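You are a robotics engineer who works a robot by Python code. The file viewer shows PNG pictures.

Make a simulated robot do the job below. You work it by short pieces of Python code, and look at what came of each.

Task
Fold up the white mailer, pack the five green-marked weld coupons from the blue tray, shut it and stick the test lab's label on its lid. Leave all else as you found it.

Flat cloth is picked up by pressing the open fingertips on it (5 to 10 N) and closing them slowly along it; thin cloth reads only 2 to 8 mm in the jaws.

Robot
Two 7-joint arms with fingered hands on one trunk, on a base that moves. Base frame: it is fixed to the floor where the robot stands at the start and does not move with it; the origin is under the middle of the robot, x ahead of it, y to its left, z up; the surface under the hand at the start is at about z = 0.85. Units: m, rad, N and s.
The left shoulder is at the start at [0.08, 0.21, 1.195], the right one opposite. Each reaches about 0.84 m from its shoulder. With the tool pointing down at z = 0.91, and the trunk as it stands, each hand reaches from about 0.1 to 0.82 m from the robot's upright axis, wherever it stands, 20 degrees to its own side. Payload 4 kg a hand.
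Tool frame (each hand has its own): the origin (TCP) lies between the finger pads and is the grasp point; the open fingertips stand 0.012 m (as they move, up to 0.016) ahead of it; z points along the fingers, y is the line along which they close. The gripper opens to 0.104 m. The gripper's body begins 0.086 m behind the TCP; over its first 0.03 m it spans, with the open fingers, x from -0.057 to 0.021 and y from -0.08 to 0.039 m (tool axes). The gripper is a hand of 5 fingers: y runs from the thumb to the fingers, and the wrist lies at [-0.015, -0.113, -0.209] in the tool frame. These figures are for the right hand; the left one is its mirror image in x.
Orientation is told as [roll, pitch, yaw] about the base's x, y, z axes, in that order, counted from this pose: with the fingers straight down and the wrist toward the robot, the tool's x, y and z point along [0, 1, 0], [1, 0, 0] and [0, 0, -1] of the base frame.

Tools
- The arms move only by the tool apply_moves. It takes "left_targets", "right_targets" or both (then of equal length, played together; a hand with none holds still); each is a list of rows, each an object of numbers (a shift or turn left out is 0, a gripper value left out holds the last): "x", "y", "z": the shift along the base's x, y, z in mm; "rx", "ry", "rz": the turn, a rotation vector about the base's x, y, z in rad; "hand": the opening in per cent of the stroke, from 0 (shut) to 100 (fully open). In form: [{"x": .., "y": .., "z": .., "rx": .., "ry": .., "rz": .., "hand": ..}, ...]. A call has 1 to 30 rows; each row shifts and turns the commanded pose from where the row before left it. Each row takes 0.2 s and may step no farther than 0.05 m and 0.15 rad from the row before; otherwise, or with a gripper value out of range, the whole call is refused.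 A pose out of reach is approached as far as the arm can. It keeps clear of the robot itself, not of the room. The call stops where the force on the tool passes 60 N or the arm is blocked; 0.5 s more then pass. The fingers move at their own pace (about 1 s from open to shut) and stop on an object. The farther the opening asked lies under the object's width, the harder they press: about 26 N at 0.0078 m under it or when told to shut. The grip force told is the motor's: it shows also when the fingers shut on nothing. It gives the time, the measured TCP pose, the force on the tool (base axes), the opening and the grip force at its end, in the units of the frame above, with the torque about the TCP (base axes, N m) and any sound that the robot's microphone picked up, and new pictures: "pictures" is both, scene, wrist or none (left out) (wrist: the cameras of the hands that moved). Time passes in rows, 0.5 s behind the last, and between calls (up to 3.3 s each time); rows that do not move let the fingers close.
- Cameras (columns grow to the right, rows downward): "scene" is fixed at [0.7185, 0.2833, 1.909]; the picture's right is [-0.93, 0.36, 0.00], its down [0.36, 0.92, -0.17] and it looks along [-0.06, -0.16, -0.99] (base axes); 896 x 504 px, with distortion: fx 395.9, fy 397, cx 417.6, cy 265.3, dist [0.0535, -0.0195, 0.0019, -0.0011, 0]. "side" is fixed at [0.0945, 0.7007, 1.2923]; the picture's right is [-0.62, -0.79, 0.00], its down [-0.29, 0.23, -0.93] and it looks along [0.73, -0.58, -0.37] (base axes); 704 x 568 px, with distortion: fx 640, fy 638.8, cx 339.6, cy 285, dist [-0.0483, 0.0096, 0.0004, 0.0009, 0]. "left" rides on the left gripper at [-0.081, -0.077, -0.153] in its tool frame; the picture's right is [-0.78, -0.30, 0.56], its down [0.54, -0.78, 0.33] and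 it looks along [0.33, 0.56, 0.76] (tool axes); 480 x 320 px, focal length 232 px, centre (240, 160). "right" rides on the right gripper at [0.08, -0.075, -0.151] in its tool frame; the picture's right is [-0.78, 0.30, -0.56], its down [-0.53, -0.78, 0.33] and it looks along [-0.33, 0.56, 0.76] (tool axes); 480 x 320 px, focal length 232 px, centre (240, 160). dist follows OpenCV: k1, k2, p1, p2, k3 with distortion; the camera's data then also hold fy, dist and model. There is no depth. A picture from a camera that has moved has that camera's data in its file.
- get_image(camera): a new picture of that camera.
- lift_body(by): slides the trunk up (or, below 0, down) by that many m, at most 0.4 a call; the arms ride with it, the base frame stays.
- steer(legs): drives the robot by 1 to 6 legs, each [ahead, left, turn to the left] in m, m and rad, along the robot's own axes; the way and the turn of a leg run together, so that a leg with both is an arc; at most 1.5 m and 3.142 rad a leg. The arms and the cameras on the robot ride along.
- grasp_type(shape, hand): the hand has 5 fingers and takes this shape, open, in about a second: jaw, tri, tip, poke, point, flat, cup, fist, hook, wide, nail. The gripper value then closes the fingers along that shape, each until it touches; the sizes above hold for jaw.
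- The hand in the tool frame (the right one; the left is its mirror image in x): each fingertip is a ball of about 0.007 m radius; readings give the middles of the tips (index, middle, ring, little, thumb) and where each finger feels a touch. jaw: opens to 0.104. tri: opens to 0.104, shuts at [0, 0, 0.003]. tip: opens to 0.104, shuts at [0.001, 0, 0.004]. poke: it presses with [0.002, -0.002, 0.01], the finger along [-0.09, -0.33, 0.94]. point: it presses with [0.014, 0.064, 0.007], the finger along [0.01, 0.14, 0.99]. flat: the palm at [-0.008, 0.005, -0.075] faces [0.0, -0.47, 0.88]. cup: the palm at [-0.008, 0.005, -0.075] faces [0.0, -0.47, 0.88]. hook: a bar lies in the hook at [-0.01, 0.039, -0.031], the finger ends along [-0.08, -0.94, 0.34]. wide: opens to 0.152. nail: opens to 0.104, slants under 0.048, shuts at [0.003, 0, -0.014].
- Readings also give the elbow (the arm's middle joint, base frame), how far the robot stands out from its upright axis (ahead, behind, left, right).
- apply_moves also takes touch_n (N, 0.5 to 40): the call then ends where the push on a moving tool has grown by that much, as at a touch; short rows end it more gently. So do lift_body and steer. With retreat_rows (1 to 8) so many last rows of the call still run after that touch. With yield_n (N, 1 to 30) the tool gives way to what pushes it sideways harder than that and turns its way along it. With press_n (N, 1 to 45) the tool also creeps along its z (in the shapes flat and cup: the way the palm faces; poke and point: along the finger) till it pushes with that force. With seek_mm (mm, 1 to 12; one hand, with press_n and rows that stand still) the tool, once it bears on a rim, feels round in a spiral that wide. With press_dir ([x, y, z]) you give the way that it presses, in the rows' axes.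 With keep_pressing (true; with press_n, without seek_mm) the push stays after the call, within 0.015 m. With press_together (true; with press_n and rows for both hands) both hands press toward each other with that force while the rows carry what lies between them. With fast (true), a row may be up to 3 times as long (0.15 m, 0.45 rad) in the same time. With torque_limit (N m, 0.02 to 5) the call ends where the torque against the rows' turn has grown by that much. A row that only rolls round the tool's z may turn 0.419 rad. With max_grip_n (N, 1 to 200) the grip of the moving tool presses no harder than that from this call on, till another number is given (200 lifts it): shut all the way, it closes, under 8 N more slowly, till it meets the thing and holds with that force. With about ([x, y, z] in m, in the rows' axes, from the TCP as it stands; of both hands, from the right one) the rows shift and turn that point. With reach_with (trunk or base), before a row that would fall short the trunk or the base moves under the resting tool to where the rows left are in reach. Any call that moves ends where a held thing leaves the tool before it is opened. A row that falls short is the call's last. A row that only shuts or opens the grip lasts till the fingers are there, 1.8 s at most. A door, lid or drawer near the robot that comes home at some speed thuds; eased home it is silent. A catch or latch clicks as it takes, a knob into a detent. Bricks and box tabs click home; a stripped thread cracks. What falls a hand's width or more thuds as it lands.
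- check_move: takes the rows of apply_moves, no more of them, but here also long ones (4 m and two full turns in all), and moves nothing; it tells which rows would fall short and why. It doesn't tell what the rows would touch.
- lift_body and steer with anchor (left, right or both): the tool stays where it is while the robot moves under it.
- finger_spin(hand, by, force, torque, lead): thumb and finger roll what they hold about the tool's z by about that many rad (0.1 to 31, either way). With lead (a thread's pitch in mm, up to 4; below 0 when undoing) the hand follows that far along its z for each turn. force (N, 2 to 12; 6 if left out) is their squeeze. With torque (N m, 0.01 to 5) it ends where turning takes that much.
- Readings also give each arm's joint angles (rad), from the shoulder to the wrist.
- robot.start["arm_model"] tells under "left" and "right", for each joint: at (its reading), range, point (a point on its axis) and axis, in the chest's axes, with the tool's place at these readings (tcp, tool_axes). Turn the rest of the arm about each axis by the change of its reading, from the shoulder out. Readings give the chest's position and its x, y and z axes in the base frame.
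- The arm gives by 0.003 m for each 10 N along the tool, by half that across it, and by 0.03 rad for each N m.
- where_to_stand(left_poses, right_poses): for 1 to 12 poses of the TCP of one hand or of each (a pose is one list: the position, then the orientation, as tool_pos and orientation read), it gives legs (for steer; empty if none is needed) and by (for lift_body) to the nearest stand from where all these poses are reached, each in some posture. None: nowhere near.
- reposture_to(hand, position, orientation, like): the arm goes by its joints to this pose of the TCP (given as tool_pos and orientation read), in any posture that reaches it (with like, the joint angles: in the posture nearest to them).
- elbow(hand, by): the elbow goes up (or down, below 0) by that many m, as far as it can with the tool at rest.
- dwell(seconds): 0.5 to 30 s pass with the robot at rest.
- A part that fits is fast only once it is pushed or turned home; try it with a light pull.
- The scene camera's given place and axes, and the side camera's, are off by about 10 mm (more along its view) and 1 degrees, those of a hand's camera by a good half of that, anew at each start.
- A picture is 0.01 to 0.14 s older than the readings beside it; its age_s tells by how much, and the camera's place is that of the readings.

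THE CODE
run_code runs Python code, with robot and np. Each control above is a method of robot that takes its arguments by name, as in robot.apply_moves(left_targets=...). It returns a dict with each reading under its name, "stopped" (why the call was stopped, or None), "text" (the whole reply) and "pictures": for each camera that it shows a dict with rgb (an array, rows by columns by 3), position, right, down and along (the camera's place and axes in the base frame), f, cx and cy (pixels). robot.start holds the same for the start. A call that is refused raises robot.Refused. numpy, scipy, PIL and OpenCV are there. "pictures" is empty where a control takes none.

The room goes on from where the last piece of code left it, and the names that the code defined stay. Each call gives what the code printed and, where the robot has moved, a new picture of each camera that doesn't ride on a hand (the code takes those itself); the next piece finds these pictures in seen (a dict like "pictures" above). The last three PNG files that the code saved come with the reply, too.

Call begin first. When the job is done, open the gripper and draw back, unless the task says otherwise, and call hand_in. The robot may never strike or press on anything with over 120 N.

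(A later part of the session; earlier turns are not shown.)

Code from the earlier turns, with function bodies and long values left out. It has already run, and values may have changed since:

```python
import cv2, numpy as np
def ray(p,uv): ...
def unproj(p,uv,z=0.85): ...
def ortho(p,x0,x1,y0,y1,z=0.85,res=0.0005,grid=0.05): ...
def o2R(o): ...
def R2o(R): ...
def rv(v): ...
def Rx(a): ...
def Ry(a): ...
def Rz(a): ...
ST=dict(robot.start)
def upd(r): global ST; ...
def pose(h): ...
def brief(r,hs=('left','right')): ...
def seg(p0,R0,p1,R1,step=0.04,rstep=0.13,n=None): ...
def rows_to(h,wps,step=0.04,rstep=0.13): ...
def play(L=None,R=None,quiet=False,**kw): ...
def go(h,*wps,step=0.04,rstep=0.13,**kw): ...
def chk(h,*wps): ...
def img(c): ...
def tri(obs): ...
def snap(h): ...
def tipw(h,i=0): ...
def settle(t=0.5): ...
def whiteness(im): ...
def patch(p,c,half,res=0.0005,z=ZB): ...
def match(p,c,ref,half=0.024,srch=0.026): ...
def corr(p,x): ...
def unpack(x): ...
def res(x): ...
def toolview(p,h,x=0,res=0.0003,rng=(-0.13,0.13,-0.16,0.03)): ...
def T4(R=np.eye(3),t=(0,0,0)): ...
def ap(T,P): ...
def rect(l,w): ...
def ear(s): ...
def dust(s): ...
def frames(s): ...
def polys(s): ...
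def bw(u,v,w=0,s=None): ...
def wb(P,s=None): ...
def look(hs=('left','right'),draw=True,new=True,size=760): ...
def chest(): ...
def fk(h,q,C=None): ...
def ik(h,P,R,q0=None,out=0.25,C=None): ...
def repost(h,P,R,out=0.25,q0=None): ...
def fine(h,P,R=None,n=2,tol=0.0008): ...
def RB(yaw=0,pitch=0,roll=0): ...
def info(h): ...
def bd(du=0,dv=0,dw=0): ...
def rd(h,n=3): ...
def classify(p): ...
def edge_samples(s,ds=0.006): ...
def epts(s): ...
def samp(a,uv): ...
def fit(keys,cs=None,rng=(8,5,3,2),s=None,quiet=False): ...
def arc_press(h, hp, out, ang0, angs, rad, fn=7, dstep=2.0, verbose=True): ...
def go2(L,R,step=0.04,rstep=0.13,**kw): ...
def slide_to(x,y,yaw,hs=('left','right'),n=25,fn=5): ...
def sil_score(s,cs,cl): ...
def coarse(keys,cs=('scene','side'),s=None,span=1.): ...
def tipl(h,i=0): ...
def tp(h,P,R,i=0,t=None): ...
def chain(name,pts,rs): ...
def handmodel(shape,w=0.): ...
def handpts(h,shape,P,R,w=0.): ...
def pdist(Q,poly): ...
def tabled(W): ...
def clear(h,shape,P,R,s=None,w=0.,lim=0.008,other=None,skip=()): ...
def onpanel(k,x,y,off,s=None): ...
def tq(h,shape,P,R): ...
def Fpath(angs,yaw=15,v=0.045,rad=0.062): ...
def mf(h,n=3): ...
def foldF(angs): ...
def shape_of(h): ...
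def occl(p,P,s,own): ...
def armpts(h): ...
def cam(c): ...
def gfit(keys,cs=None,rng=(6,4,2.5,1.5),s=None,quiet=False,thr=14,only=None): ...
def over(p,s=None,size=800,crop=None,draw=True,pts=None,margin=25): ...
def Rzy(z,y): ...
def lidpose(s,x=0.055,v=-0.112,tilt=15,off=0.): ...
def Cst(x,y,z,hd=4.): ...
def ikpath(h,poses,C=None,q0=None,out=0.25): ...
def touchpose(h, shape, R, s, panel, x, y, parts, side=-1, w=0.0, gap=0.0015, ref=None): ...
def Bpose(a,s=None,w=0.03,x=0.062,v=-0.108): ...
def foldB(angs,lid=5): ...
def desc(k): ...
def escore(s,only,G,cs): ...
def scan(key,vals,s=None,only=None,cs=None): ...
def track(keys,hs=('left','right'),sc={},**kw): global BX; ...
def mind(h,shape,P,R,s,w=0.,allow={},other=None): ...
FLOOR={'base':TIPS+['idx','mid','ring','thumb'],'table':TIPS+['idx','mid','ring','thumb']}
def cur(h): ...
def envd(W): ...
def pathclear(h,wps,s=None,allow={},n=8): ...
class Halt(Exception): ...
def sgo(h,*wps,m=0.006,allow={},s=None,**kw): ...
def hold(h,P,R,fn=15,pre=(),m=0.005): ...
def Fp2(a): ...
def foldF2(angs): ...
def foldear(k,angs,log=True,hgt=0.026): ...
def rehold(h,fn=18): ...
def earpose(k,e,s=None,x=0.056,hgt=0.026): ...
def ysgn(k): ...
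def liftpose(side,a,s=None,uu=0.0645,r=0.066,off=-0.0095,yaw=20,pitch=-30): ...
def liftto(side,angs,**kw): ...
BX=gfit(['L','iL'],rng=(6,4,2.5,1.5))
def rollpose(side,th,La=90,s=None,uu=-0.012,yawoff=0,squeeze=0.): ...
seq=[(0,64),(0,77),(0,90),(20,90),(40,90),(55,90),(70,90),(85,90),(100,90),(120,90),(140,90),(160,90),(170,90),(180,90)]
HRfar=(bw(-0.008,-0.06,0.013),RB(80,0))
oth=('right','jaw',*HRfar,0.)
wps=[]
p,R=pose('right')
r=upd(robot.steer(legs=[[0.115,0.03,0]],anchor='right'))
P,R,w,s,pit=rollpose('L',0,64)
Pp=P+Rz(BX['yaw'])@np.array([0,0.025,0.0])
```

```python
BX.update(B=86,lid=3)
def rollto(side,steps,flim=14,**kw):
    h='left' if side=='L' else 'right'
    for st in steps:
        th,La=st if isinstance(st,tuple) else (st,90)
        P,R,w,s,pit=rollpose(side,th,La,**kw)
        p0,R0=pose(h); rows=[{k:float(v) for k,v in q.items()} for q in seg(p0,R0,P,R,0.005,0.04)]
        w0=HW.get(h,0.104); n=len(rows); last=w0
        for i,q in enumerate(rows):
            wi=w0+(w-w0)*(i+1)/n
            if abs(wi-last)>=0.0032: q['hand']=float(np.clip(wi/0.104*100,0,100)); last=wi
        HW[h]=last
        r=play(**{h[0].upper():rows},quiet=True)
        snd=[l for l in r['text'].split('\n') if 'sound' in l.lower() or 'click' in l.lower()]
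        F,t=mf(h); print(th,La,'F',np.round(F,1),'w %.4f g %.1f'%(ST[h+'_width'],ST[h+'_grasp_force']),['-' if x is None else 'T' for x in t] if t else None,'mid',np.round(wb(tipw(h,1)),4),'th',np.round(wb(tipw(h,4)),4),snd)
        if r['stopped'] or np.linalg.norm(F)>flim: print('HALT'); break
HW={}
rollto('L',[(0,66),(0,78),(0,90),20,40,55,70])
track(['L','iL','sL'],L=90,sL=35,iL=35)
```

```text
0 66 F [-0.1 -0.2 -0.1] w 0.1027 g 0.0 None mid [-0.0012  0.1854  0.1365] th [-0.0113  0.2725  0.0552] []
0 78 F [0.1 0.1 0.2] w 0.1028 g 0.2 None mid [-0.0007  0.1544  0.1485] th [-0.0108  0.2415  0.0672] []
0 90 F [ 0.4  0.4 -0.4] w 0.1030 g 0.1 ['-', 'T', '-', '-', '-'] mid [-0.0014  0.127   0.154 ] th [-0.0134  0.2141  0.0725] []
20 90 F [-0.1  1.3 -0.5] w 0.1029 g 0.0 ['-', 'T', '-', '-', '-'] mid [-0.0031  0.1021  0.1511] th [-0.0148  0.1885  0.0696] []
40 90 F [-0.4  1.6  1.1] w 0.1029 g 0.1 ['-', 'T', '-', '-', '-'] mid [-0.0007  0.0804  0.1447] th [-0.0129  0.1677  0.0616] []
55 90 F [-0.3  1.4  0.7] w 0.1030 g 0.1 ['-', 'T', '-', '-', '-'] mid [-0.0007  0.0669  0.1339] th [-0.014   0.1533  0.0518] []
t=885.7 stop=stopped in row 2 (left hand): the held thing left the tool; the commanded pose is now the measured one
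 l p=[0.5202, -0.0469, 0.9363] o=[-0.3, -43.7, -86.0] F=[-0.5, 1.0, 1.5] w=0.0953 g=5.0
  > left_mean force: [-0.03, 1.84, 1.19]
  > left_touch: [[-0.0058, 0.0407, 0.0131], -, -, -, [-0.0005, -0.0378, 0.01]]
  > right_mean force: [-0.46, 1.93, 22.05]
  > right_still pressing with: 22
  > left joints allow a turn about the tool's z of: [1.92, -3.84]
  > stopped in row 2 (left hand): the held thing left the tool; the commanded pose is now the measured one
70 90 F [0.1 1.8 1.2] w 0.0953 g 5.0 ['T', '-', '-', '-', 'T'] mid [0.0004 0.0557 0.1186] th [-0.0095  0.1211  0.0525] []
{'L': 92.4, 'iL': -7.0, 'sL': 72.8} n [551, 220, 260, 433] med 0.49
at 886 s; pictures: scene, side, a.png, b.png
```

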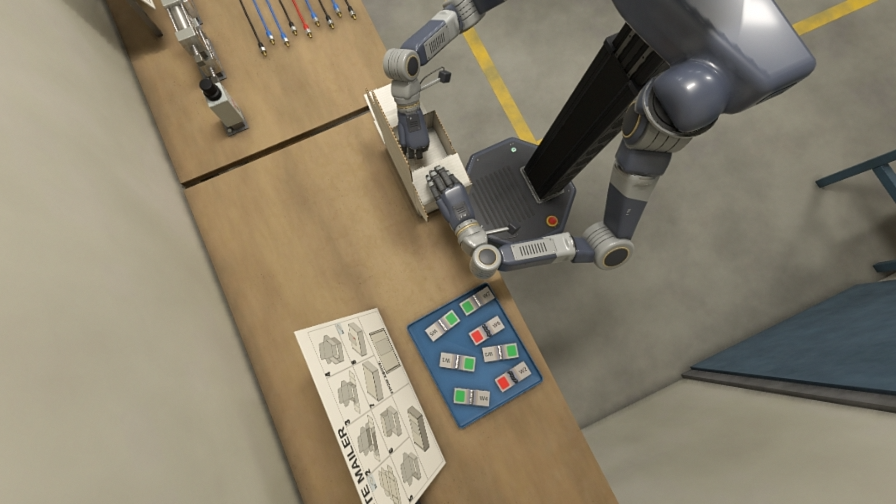

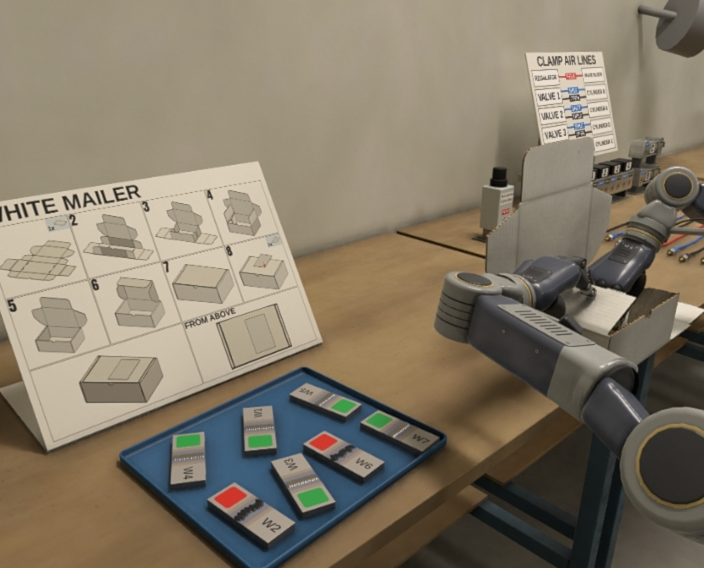

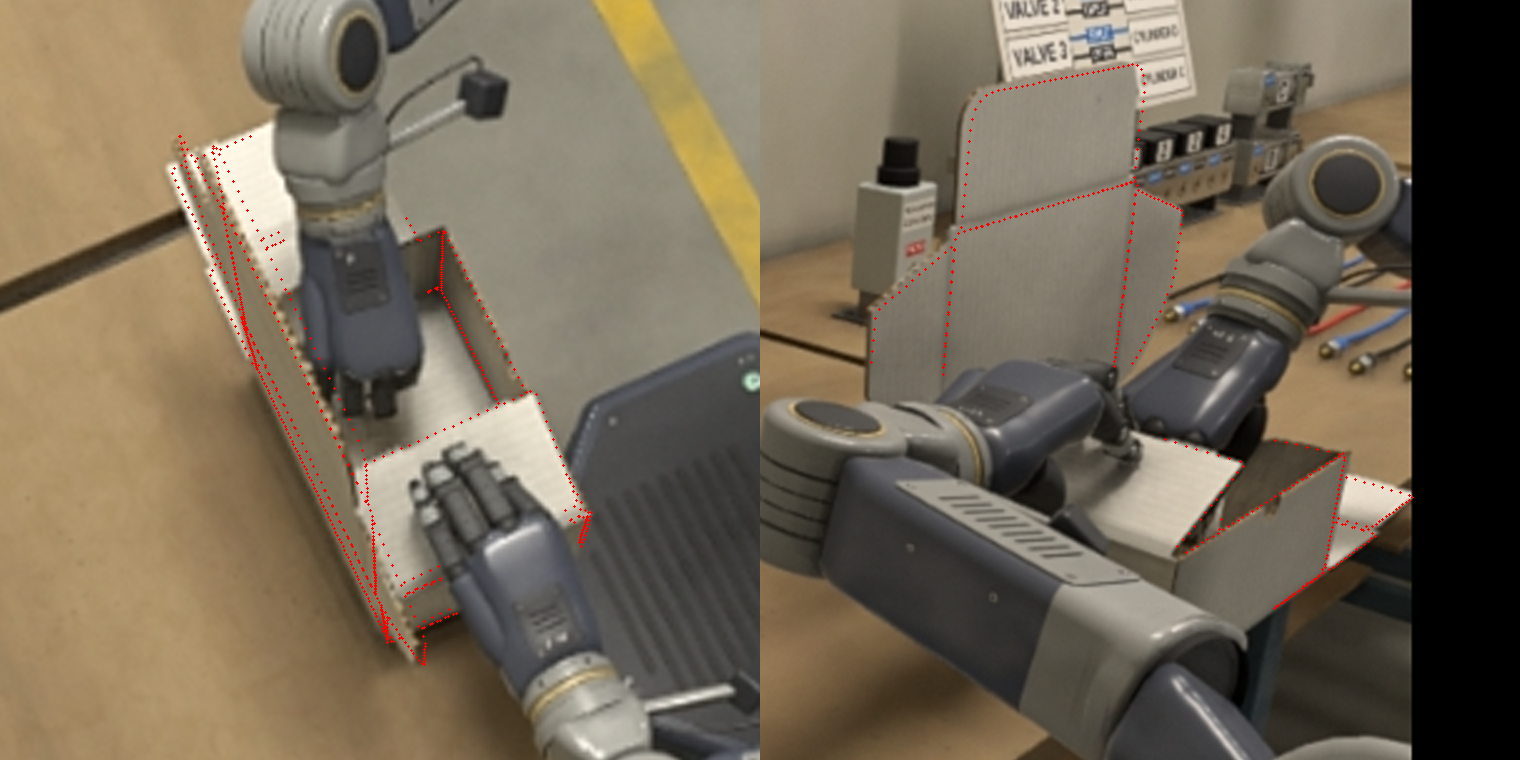

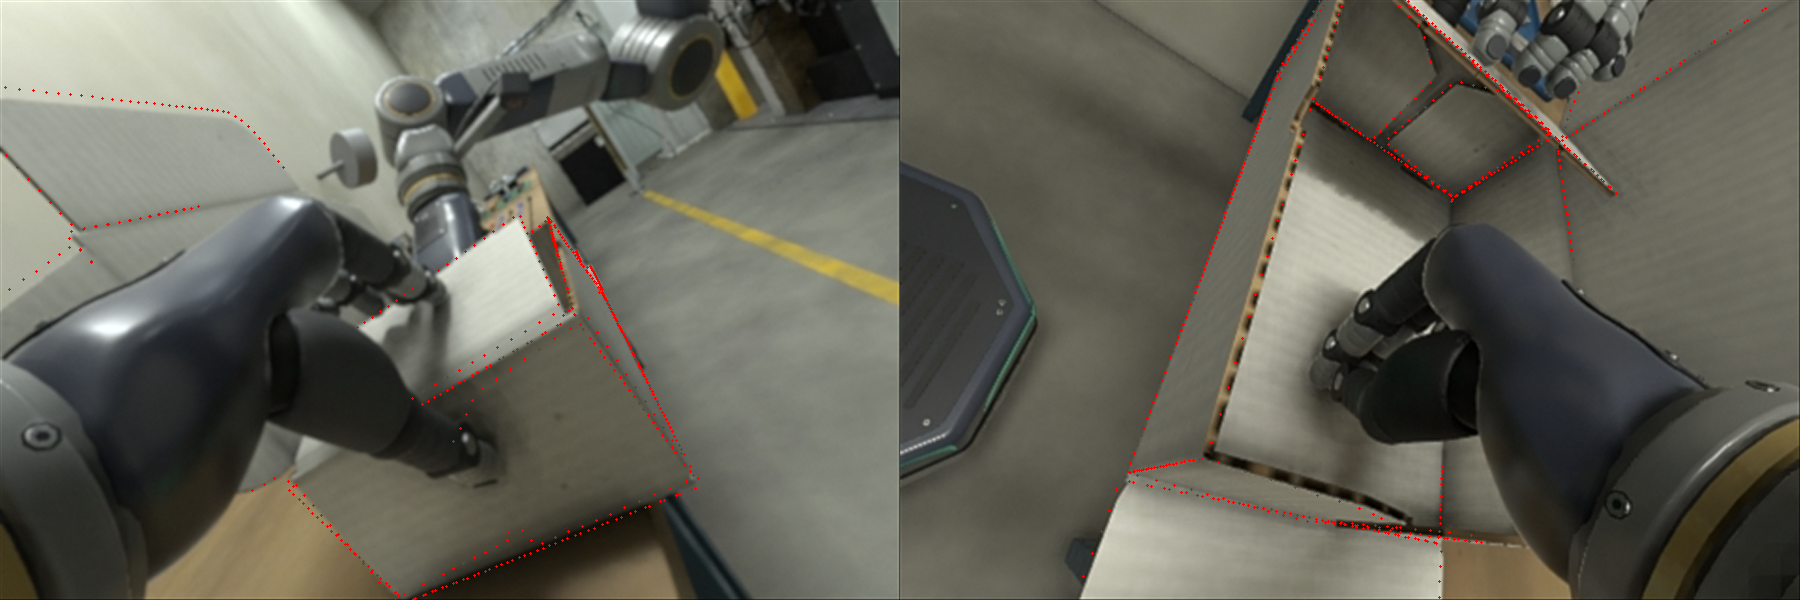

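```python
r=settle(); print(r['text']); print(HW)
BX.update(L=90,sL=45,iL=22); BX=gfit(['x','y','yaw','L','iL'],rng=(6,4,2.5,1.5))
for i in range(5): print(i,np.round(wb(tipw('left',i)),4))
```

```text
t: 886.2
left_tool_pos: [0.5202, -0.0469, 0.9361]
left_orientation: [-0.005, -0.763, -1.501]
left_contact_force: [-0.8, 1.6, 1.9]
left_mean force: [-0.21, 0.96, 1.34]
left_wrist_torque: [-0.07, 0.02, 0.0]
left_width: 0.0941
left_grasp_force: 7.2
left_shape: jaw
left_fingertips: [[-0.005, 0.0434, 0.0072], [0.011, 0.0518, 0.0039], [0.0282, 0.0515, -0.0001], [0.0433, 0.0515, -0.0153], [-0.0004, -0.0466, 0.0045]]
left_touch: [[-0.0051, 0.0411, 0.0119], -, -, -, -]
left_joint angles: [1.026, 0.668, -1.306, 1.415, 2.035, -1.342, -1.487]
left_elbow: [0.2266, 0.245, 0.9838]
right_tool_pos: [0.5359, -0.2004, 0.8638]
right_orientation: [-0.009, -0.011, 1.463]
right_contact_force: [-0.7, 0.8, 22.4]
right_mean force: [-0.95, 1.3, 22.53]
right_still pressing with: 22
right_wrist_torque: [0.01, 0.05, -0.05]
right_width: 0.0
right_grasp_force: 26.2
right_shape: jaw
right_fingertips: [[0.0059, 0.0, 0.0029], [-0.0106, 0.003, 0.0029], [-0.0276, 0.0046, 0.001], [-0.0415, 0.0059, -0.0118], [-0.0026, 0.0019, 0.0005]]
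right_joint angles: [0.829, 0.639, -1.211, 1.642, 1.122, -1.414, -0.878]
right_elbow: [0.3005, -0.4788, 0.9761]
trunk travel left (down, up): [-0.596, 0.244]
robot x, y, heading: [0.0941, -0.1426, 0.073]
stands out: [0.501, 0.27, 0.447, 0.423]
chest position: [0.0965, -0.1411, 1.2212]
chest axes: [[0.9977, 0.0677, 0.0], [-0.0677, 0.9977, -0.001], [0.0, 0.001, 1.0]]
{'left': 0.08860098542222244}
{'x': 0.5372, 'y': -0.1414, 'yaw': 4.0, 'L': 92.1, 'iL': 23.5} n [555, 218, 275, 420] med 0.45
0 [-0.0155  0.0591  0.1109]
1 [0.0005 0.0553 0.119 ]
2 [0.0178 0.0582 0.1217]
3 [0.0329 0.0687 0.1326]
4 [-0.0109  0.126   0.0506]
at 886 s; pictures: scene, side
```

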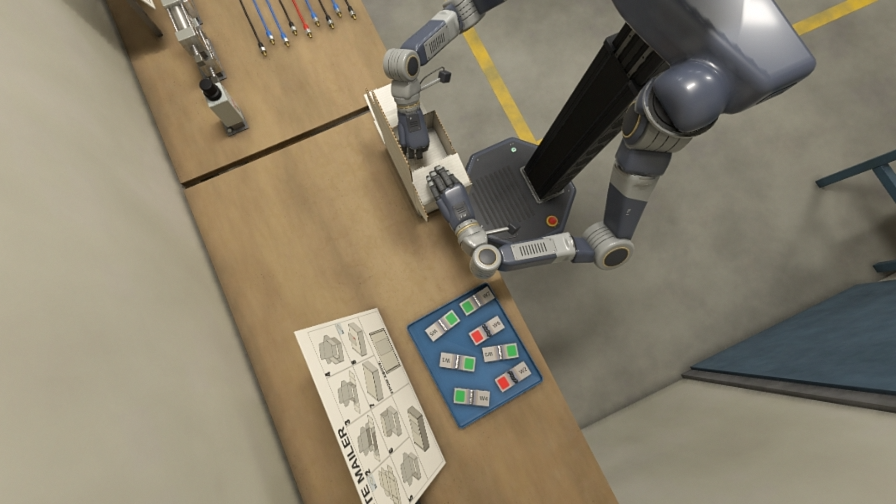

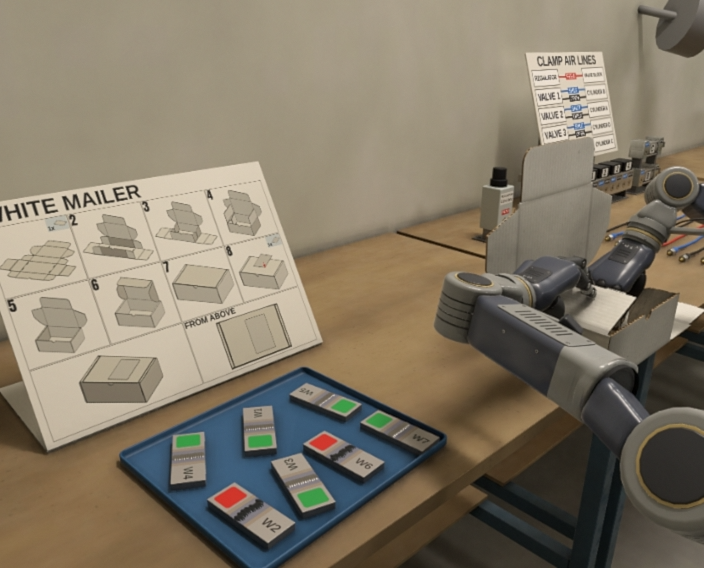

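```python
def rollto(side,steps,flim=14,**kw):
    h='left' if side=='L' else 'right'
    for st in steps:
        th,La=st if isinstance(st,tuple) else (st,90)
        P,R,w,s,pit=rollpose(side,th,La,**kw)
        for tries in range(4):
            p0,R0=pose(h); rows=[{k:float(v) for k,v in q.items()} for q in seg(p0,R0,P,R,0.005,0.04)]
            w0=HW.get(h,0.104); n=len(rows); last=w0
            for i,q in enumerate(rows):
                wi=w0+(w-w0)*(i+1)/n
                if abs(wi-last)>=0.0032: q['hand']=float(np.clip(wi/0.104*100,0,100)); last=wi
            HW[h]=last
            r=upd(robot.apply_moves(**{h+'_targets':rows}))
            if not(r['stopped'] and 'held thing' in r['stopped']): break
            print(' (retry)')
            if 'hand' not in rows[0]: pass
            upd(robot.apply_moves(**{h+'_targets':[{'hand':float(np.clip(last/0.104*100,0,100))}]})) if abs(ST[h+'_width']-last)>0.012 else None
        snd=[l for l in r['text'].split('\n') if 'sound' in l.lower() or 'click' in l.lower()]
        r2=settle(); F=Rz(BX['yaw']).T@np.array(r2[h+'_mean force']); t=r2.get(h+'_touch')
        snd+=[l for l in r2['text'].split('\n') if 'sound' in l.lower() or 'click' in l.lower()]
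        print(th,La,'F',np.round(F,1),'cmd %.4f w %.4f g %.1f'%(last,ST[h+'_width'],ST[h+'_grasp_force']),''.join('-' if x is None else 'T' for x in t) if t else None,'idx',np.round(wb(tipw(h,0))[1:],4),'mid',np.round(wb(tipw(h,1))[1:],4),'th',np.round(wb(tipw(h,4))[1:],4),snd)
        if (r['stopped'] and 'held thing' not in r['stopped']) or np.linalg.norm(F)>flim: print('HALT',r['stopped']); break
BX.update(L=90)
rollto('L',[85,100,112,125,140])
BX.update(L=90,sL=80,iL=60); look()
```

```text
85 90 F [0.6 0.9 1. ] cmd 0.0827 w 0.0947 g 4.8 T---- idx [0.0518 0.1023] mid [0.0471 0.1082] th [0.1236 0.0472] []
 (retry)
100 90 F [0.2 0.4 1.2] cmd 0.0749 w 0.0947 g 5.3 T---- idx [0.0452 0.0844] mid [0.0408 0.0901] th [0.1261 0.0422] []
112 90 F [-0.2  0.4  1.4] cmd 0.0663 w 0.0947 g 4.8 T---- idx [0.0442 0.0721] mid [0.0391 0.0769] th [0.1298 0.0403] []
125 90 F [0.5 0.3 1.2] cmd 0.0604 w 0.0947 g 4.7 T---- idx [0.0461 0.0605] mid [0.0408 0.0636] th [0.1344 0.0356] []
140 90 F [0.  0.  1.5] cmd 0.0458 w 0.0947 g 5.3 T---- idx [0.0478 0.0476] mid [0.0421 0.0503] th [0.1386 0.0341] []
at 899 s; pictures: scene, side, a.png, b.png
```

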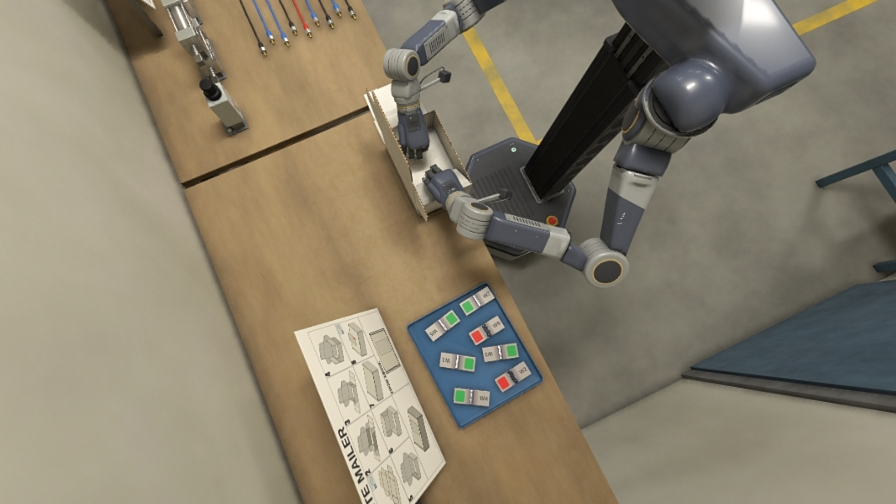

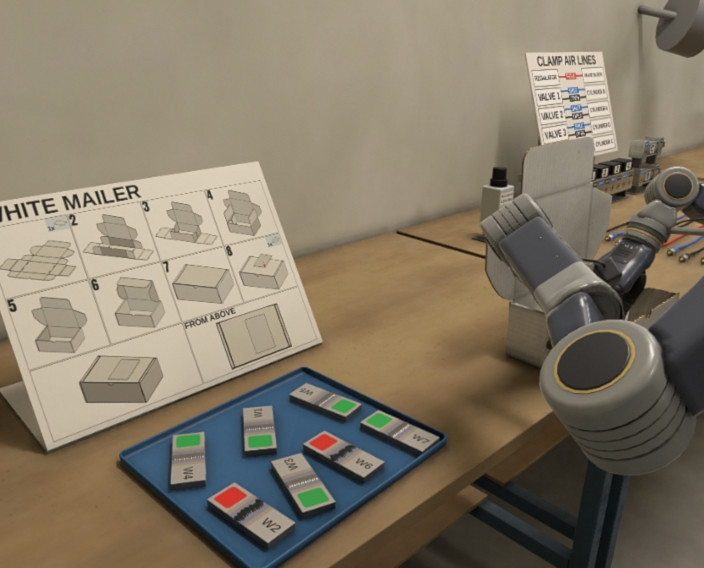

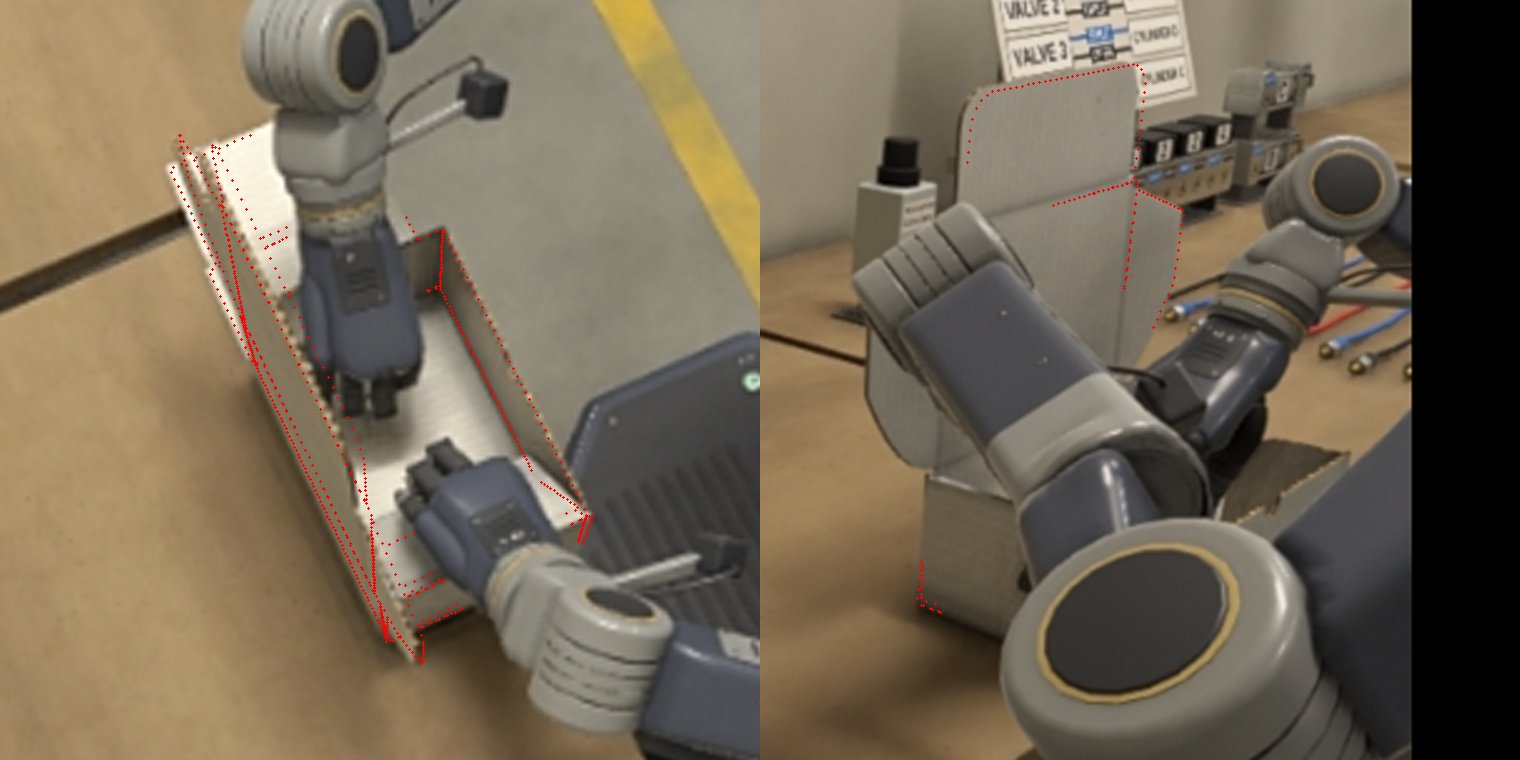

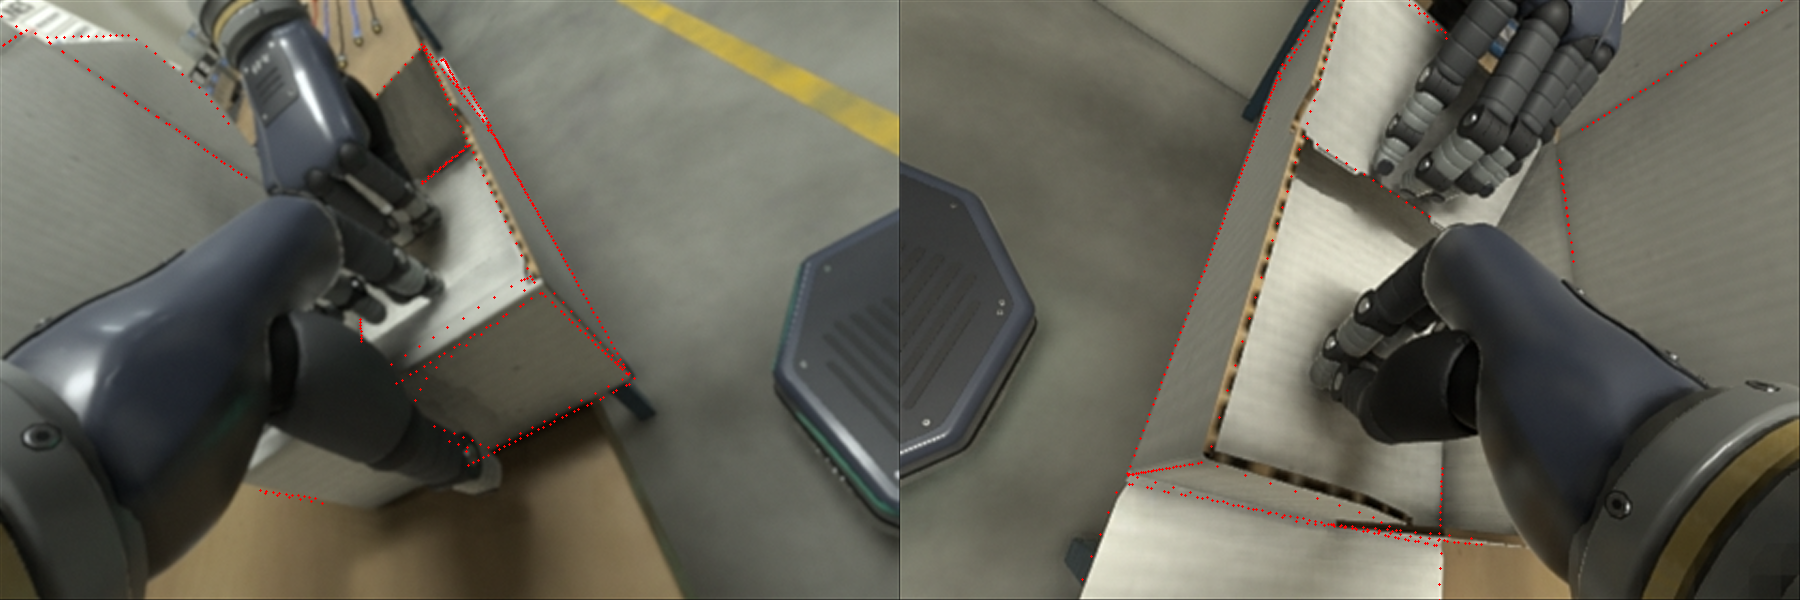

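```python
def st(h):
    r2=settle(); F=Rz(BX['yaw']).T@np.array(r2[h+'_mean force']); t=r2.get(h+'_touch')
    print('F',np.round(F,1),'w %.4f g %.1f'%(ST[h+'_width'],ST[h+'_grasp_force']),''.join('-' if x is None else 'T' for x in t) if t else None,'tcp',np.round(wb(pose(h)[0]),4),'idx',np.round(wb(tipw(h,0))[1:],4),'mid',np.round(wb(tipw(h,1))[1:],4),'th',np.round(wb(tipw(h,4))[1:],4),snds(r2))
def snds(r): return [l for l in r['text'].split('\n') if any(k in l.lower() for k in('sound','click','thud','crack'))]
r=upd(robot.apply_moves(left_targets=[{'hand':0.06/0.104*100}],max_grip_n=14)); print(r['stopped'],snds(r)); st('left')
r=upd(robot.apply_moves(left_targets=[{'hand':0.046/0.104*100}])); print(r['stopped'],snds(r)); st('left')
HW['left']=0.046
look()
```

```text
None []
F [-0.2 -0.7  0.8] w 0.0947 g 5.0 T---- tcp [-0.0113  0.0932  0.0461] idx [0.049  0.0466] mid [0.042  0.0503] th [0.1385 0.0341] []
None []
F [-0.1 -0.6  0.8] w 0.0947 g 5.0 T---- tcp [-0.0113  0.0932  0.0461] idx [0.0483 0.0467] mid [0.042  0.0503] th [0.1385 0.0341] []
at 915 s; pictures: scene, side, a.png, b.png
```

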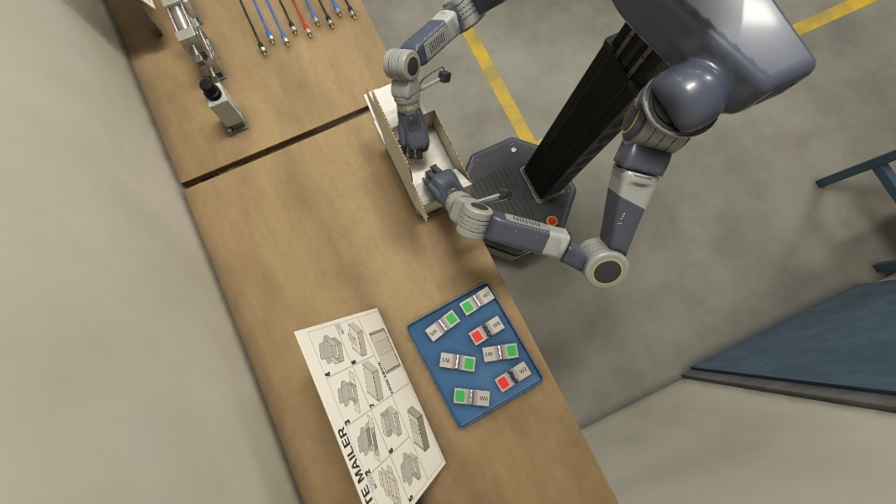

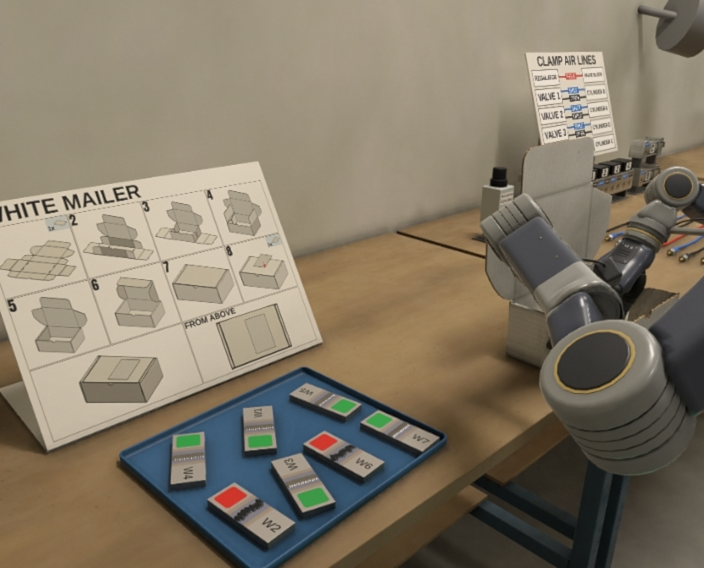

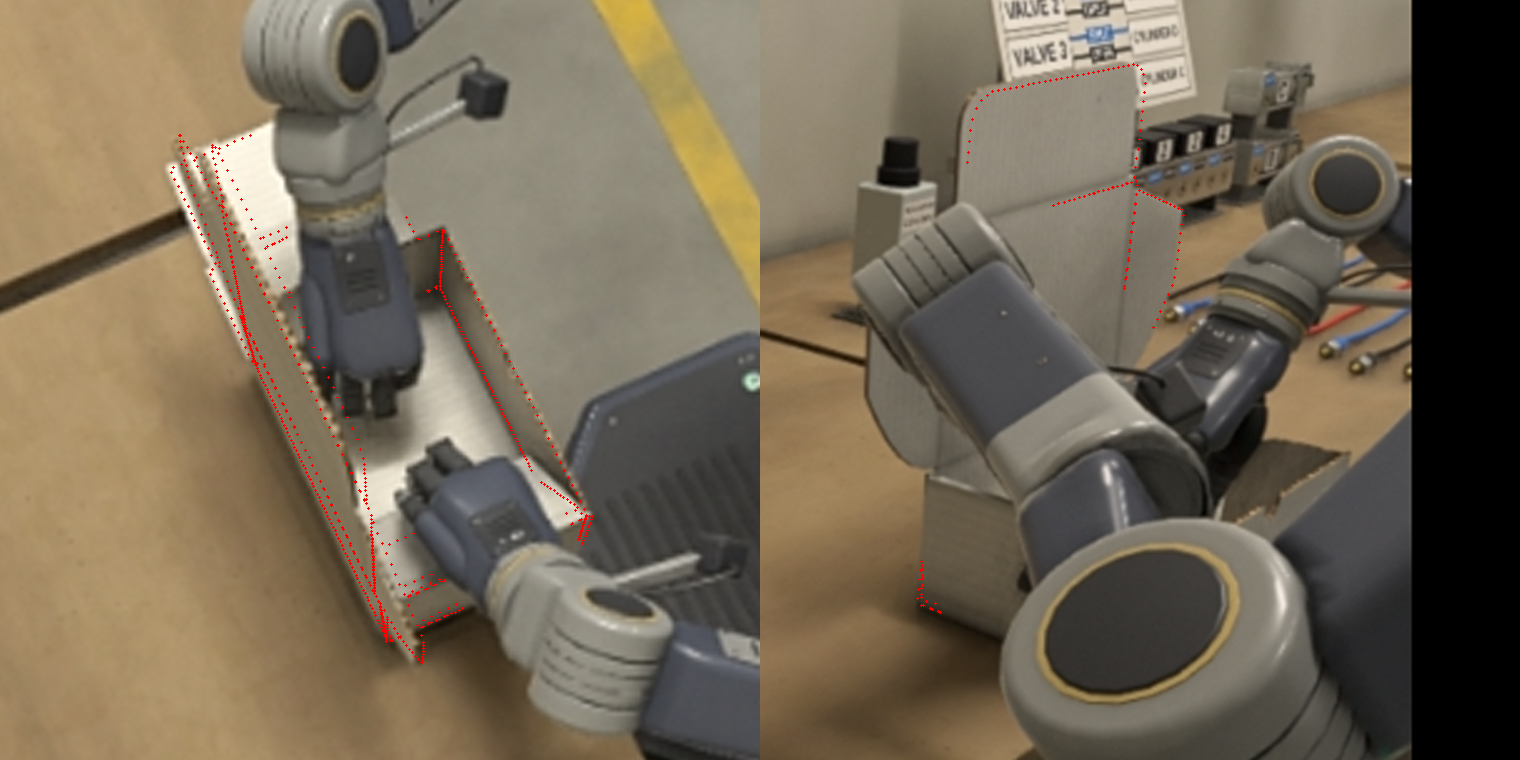

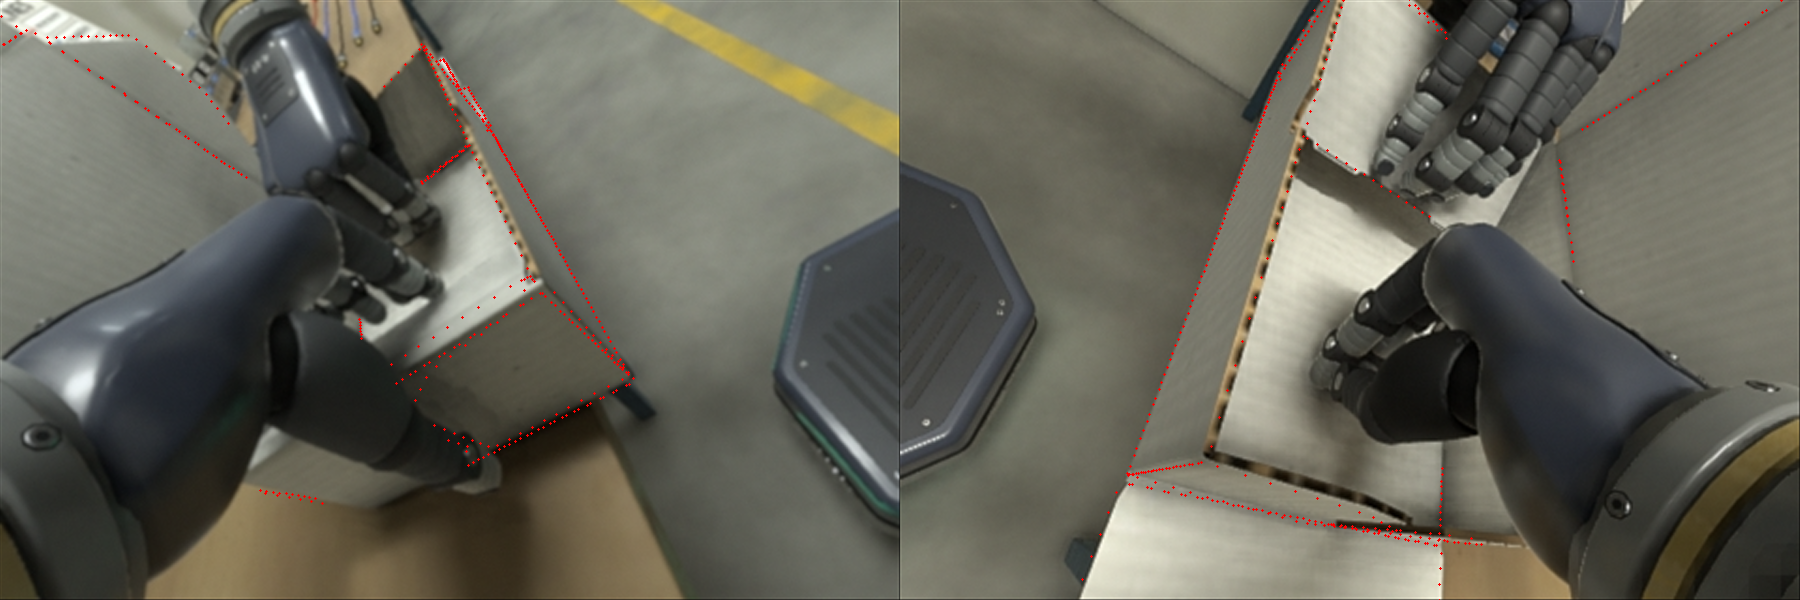

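```python
rows=[dict(bd(0,5,2)),dict(bd(0,5,2),hand=96.)]
r=upd(robot.apply_moves(left_targets=rows,max_grip_n=200)); print(r['stopped'],snds(r)); st('left'); print(ST['left_fingertips'])
r=upd(robot.apply_moves(left_targets=[{'hand':0.05/0.104*100}])); print(r['stopped'],snds(r)); st('left'); print(ST['left_fingertips'])
look()
```

```text
None []
F [ 0.1 -0.   0.7] w 0.0941 g 0.1 -T--- tcp [-0.0117  0.1027  0.0486] idx [0.0462 0.0547] mid [0.0466 0.0542] th [0.1587 0.038 ] []
[[-0.0062, 0.0567, 0.003], [0.011, 0.0562, 0.0034], [0.0281, 0.0568, -0.0003], [0.0435, 0.0558, -0.0194], [0.0003, -0.057, 0.0015]]
None []
F [ 0.3 -2.8  0.4] w 0.0489 g 0.0 TT--- tcp [-0.0123  0.1028  0.0489] idx [0.0713 0.0493] mid [0.0712 0.0499] th [0.1349 0.0406] []
[[-0.0068, 0.0312, 0.0047], [0.0101, 0.0314, 0.004], [0.0278, 0.0327, -0.0004], [0.0423, 0.0348, -0.0125], [0.0001, -0.033, 0.0031]]
at 922 s; pictures: scene, side, a.png, b.png
```

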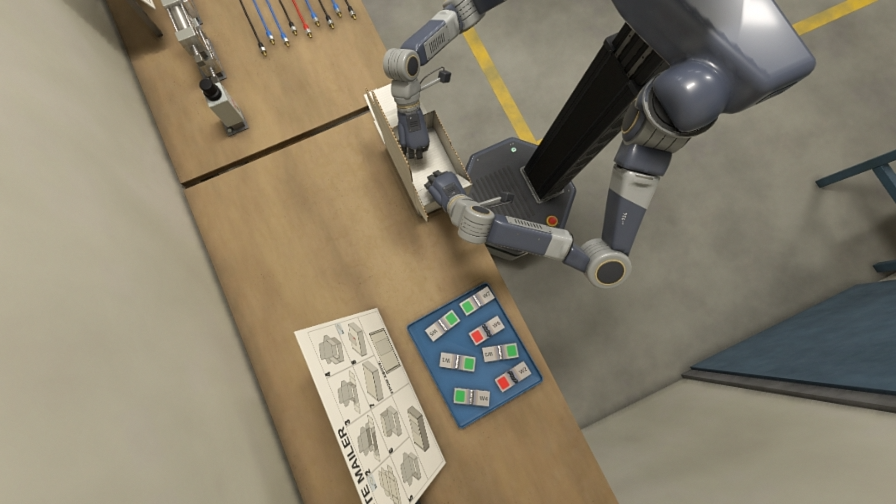

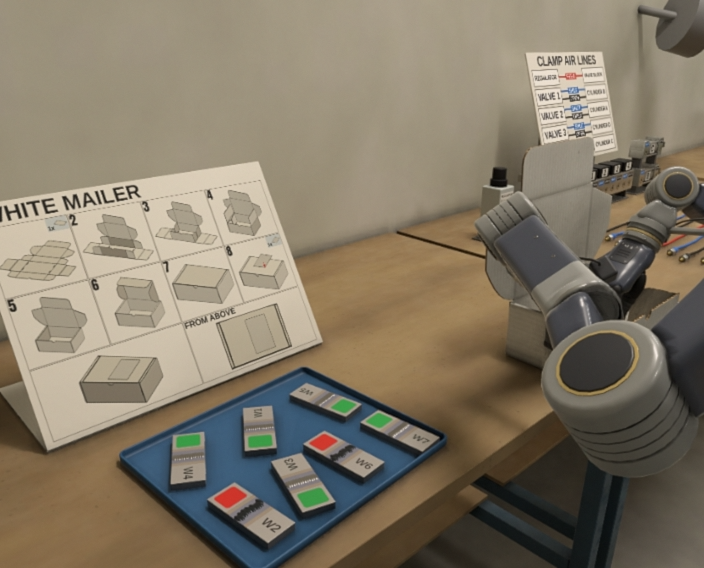

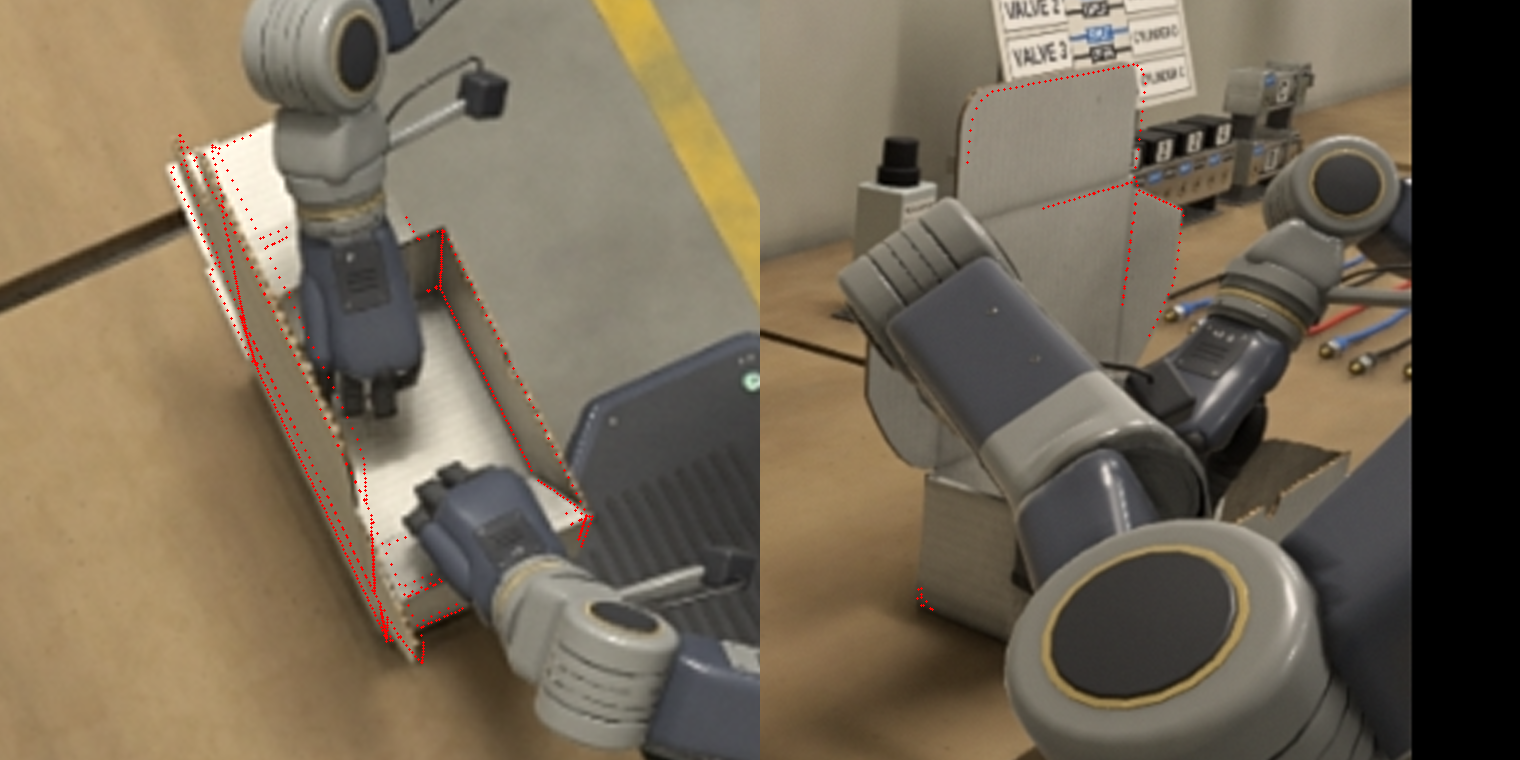

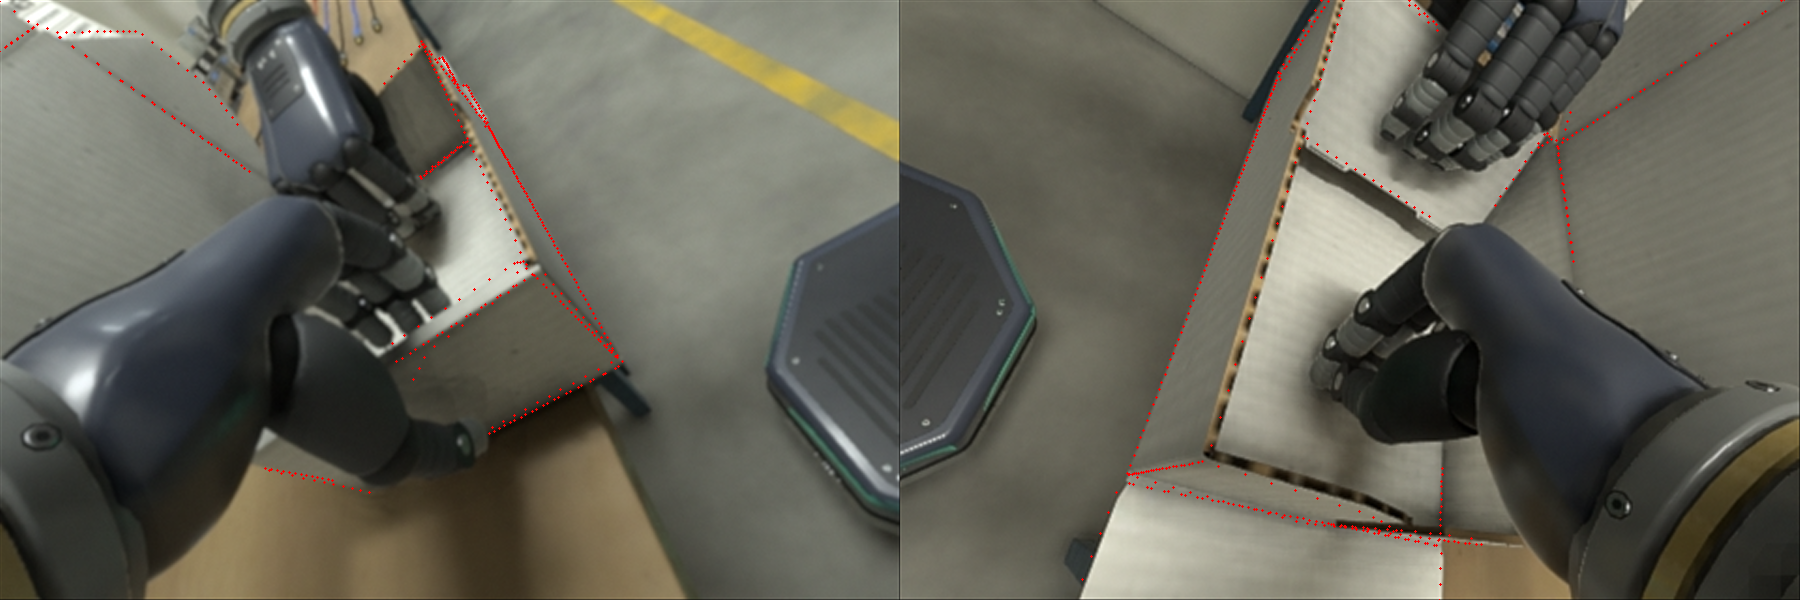

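```python
r=go('left',(bw(-0.012,0.105,0.037),RB(-90,-3)),step=0.004,rstep=0.04,quiet=True); print(r['stopped'],snds(r)); st('left')
r=go('left',(bw(-0.012,0.108,0.034),RB(-90,0),0.028/0.104*100),step=0.004,rstep=0.04,quiet=True); print(r['stopped'],snds(r)); st('left')
BX.update(L=90,sL=85,iL=78); look()
```

```text
None []
F [ 0.  -1.1  1.3] w 0.0498 g 0.0 TT--- tcp [-0.0119  0.1028  0.0385] idx [0.071  0.0357] mid [0.0711 0.0365] th [0.1356 0.0336] []
None []
F [-0.2 -3.2  0.1] w 0.0303 g 12.0 TT--T tcp [-0.0101  0.1096  0.0324] idx [0.086  0.0284] mid [0.0852 0.029 ] th [0.1233 0.0313] []
at 925 s; pictures: scene, side, a.png, b.png
```

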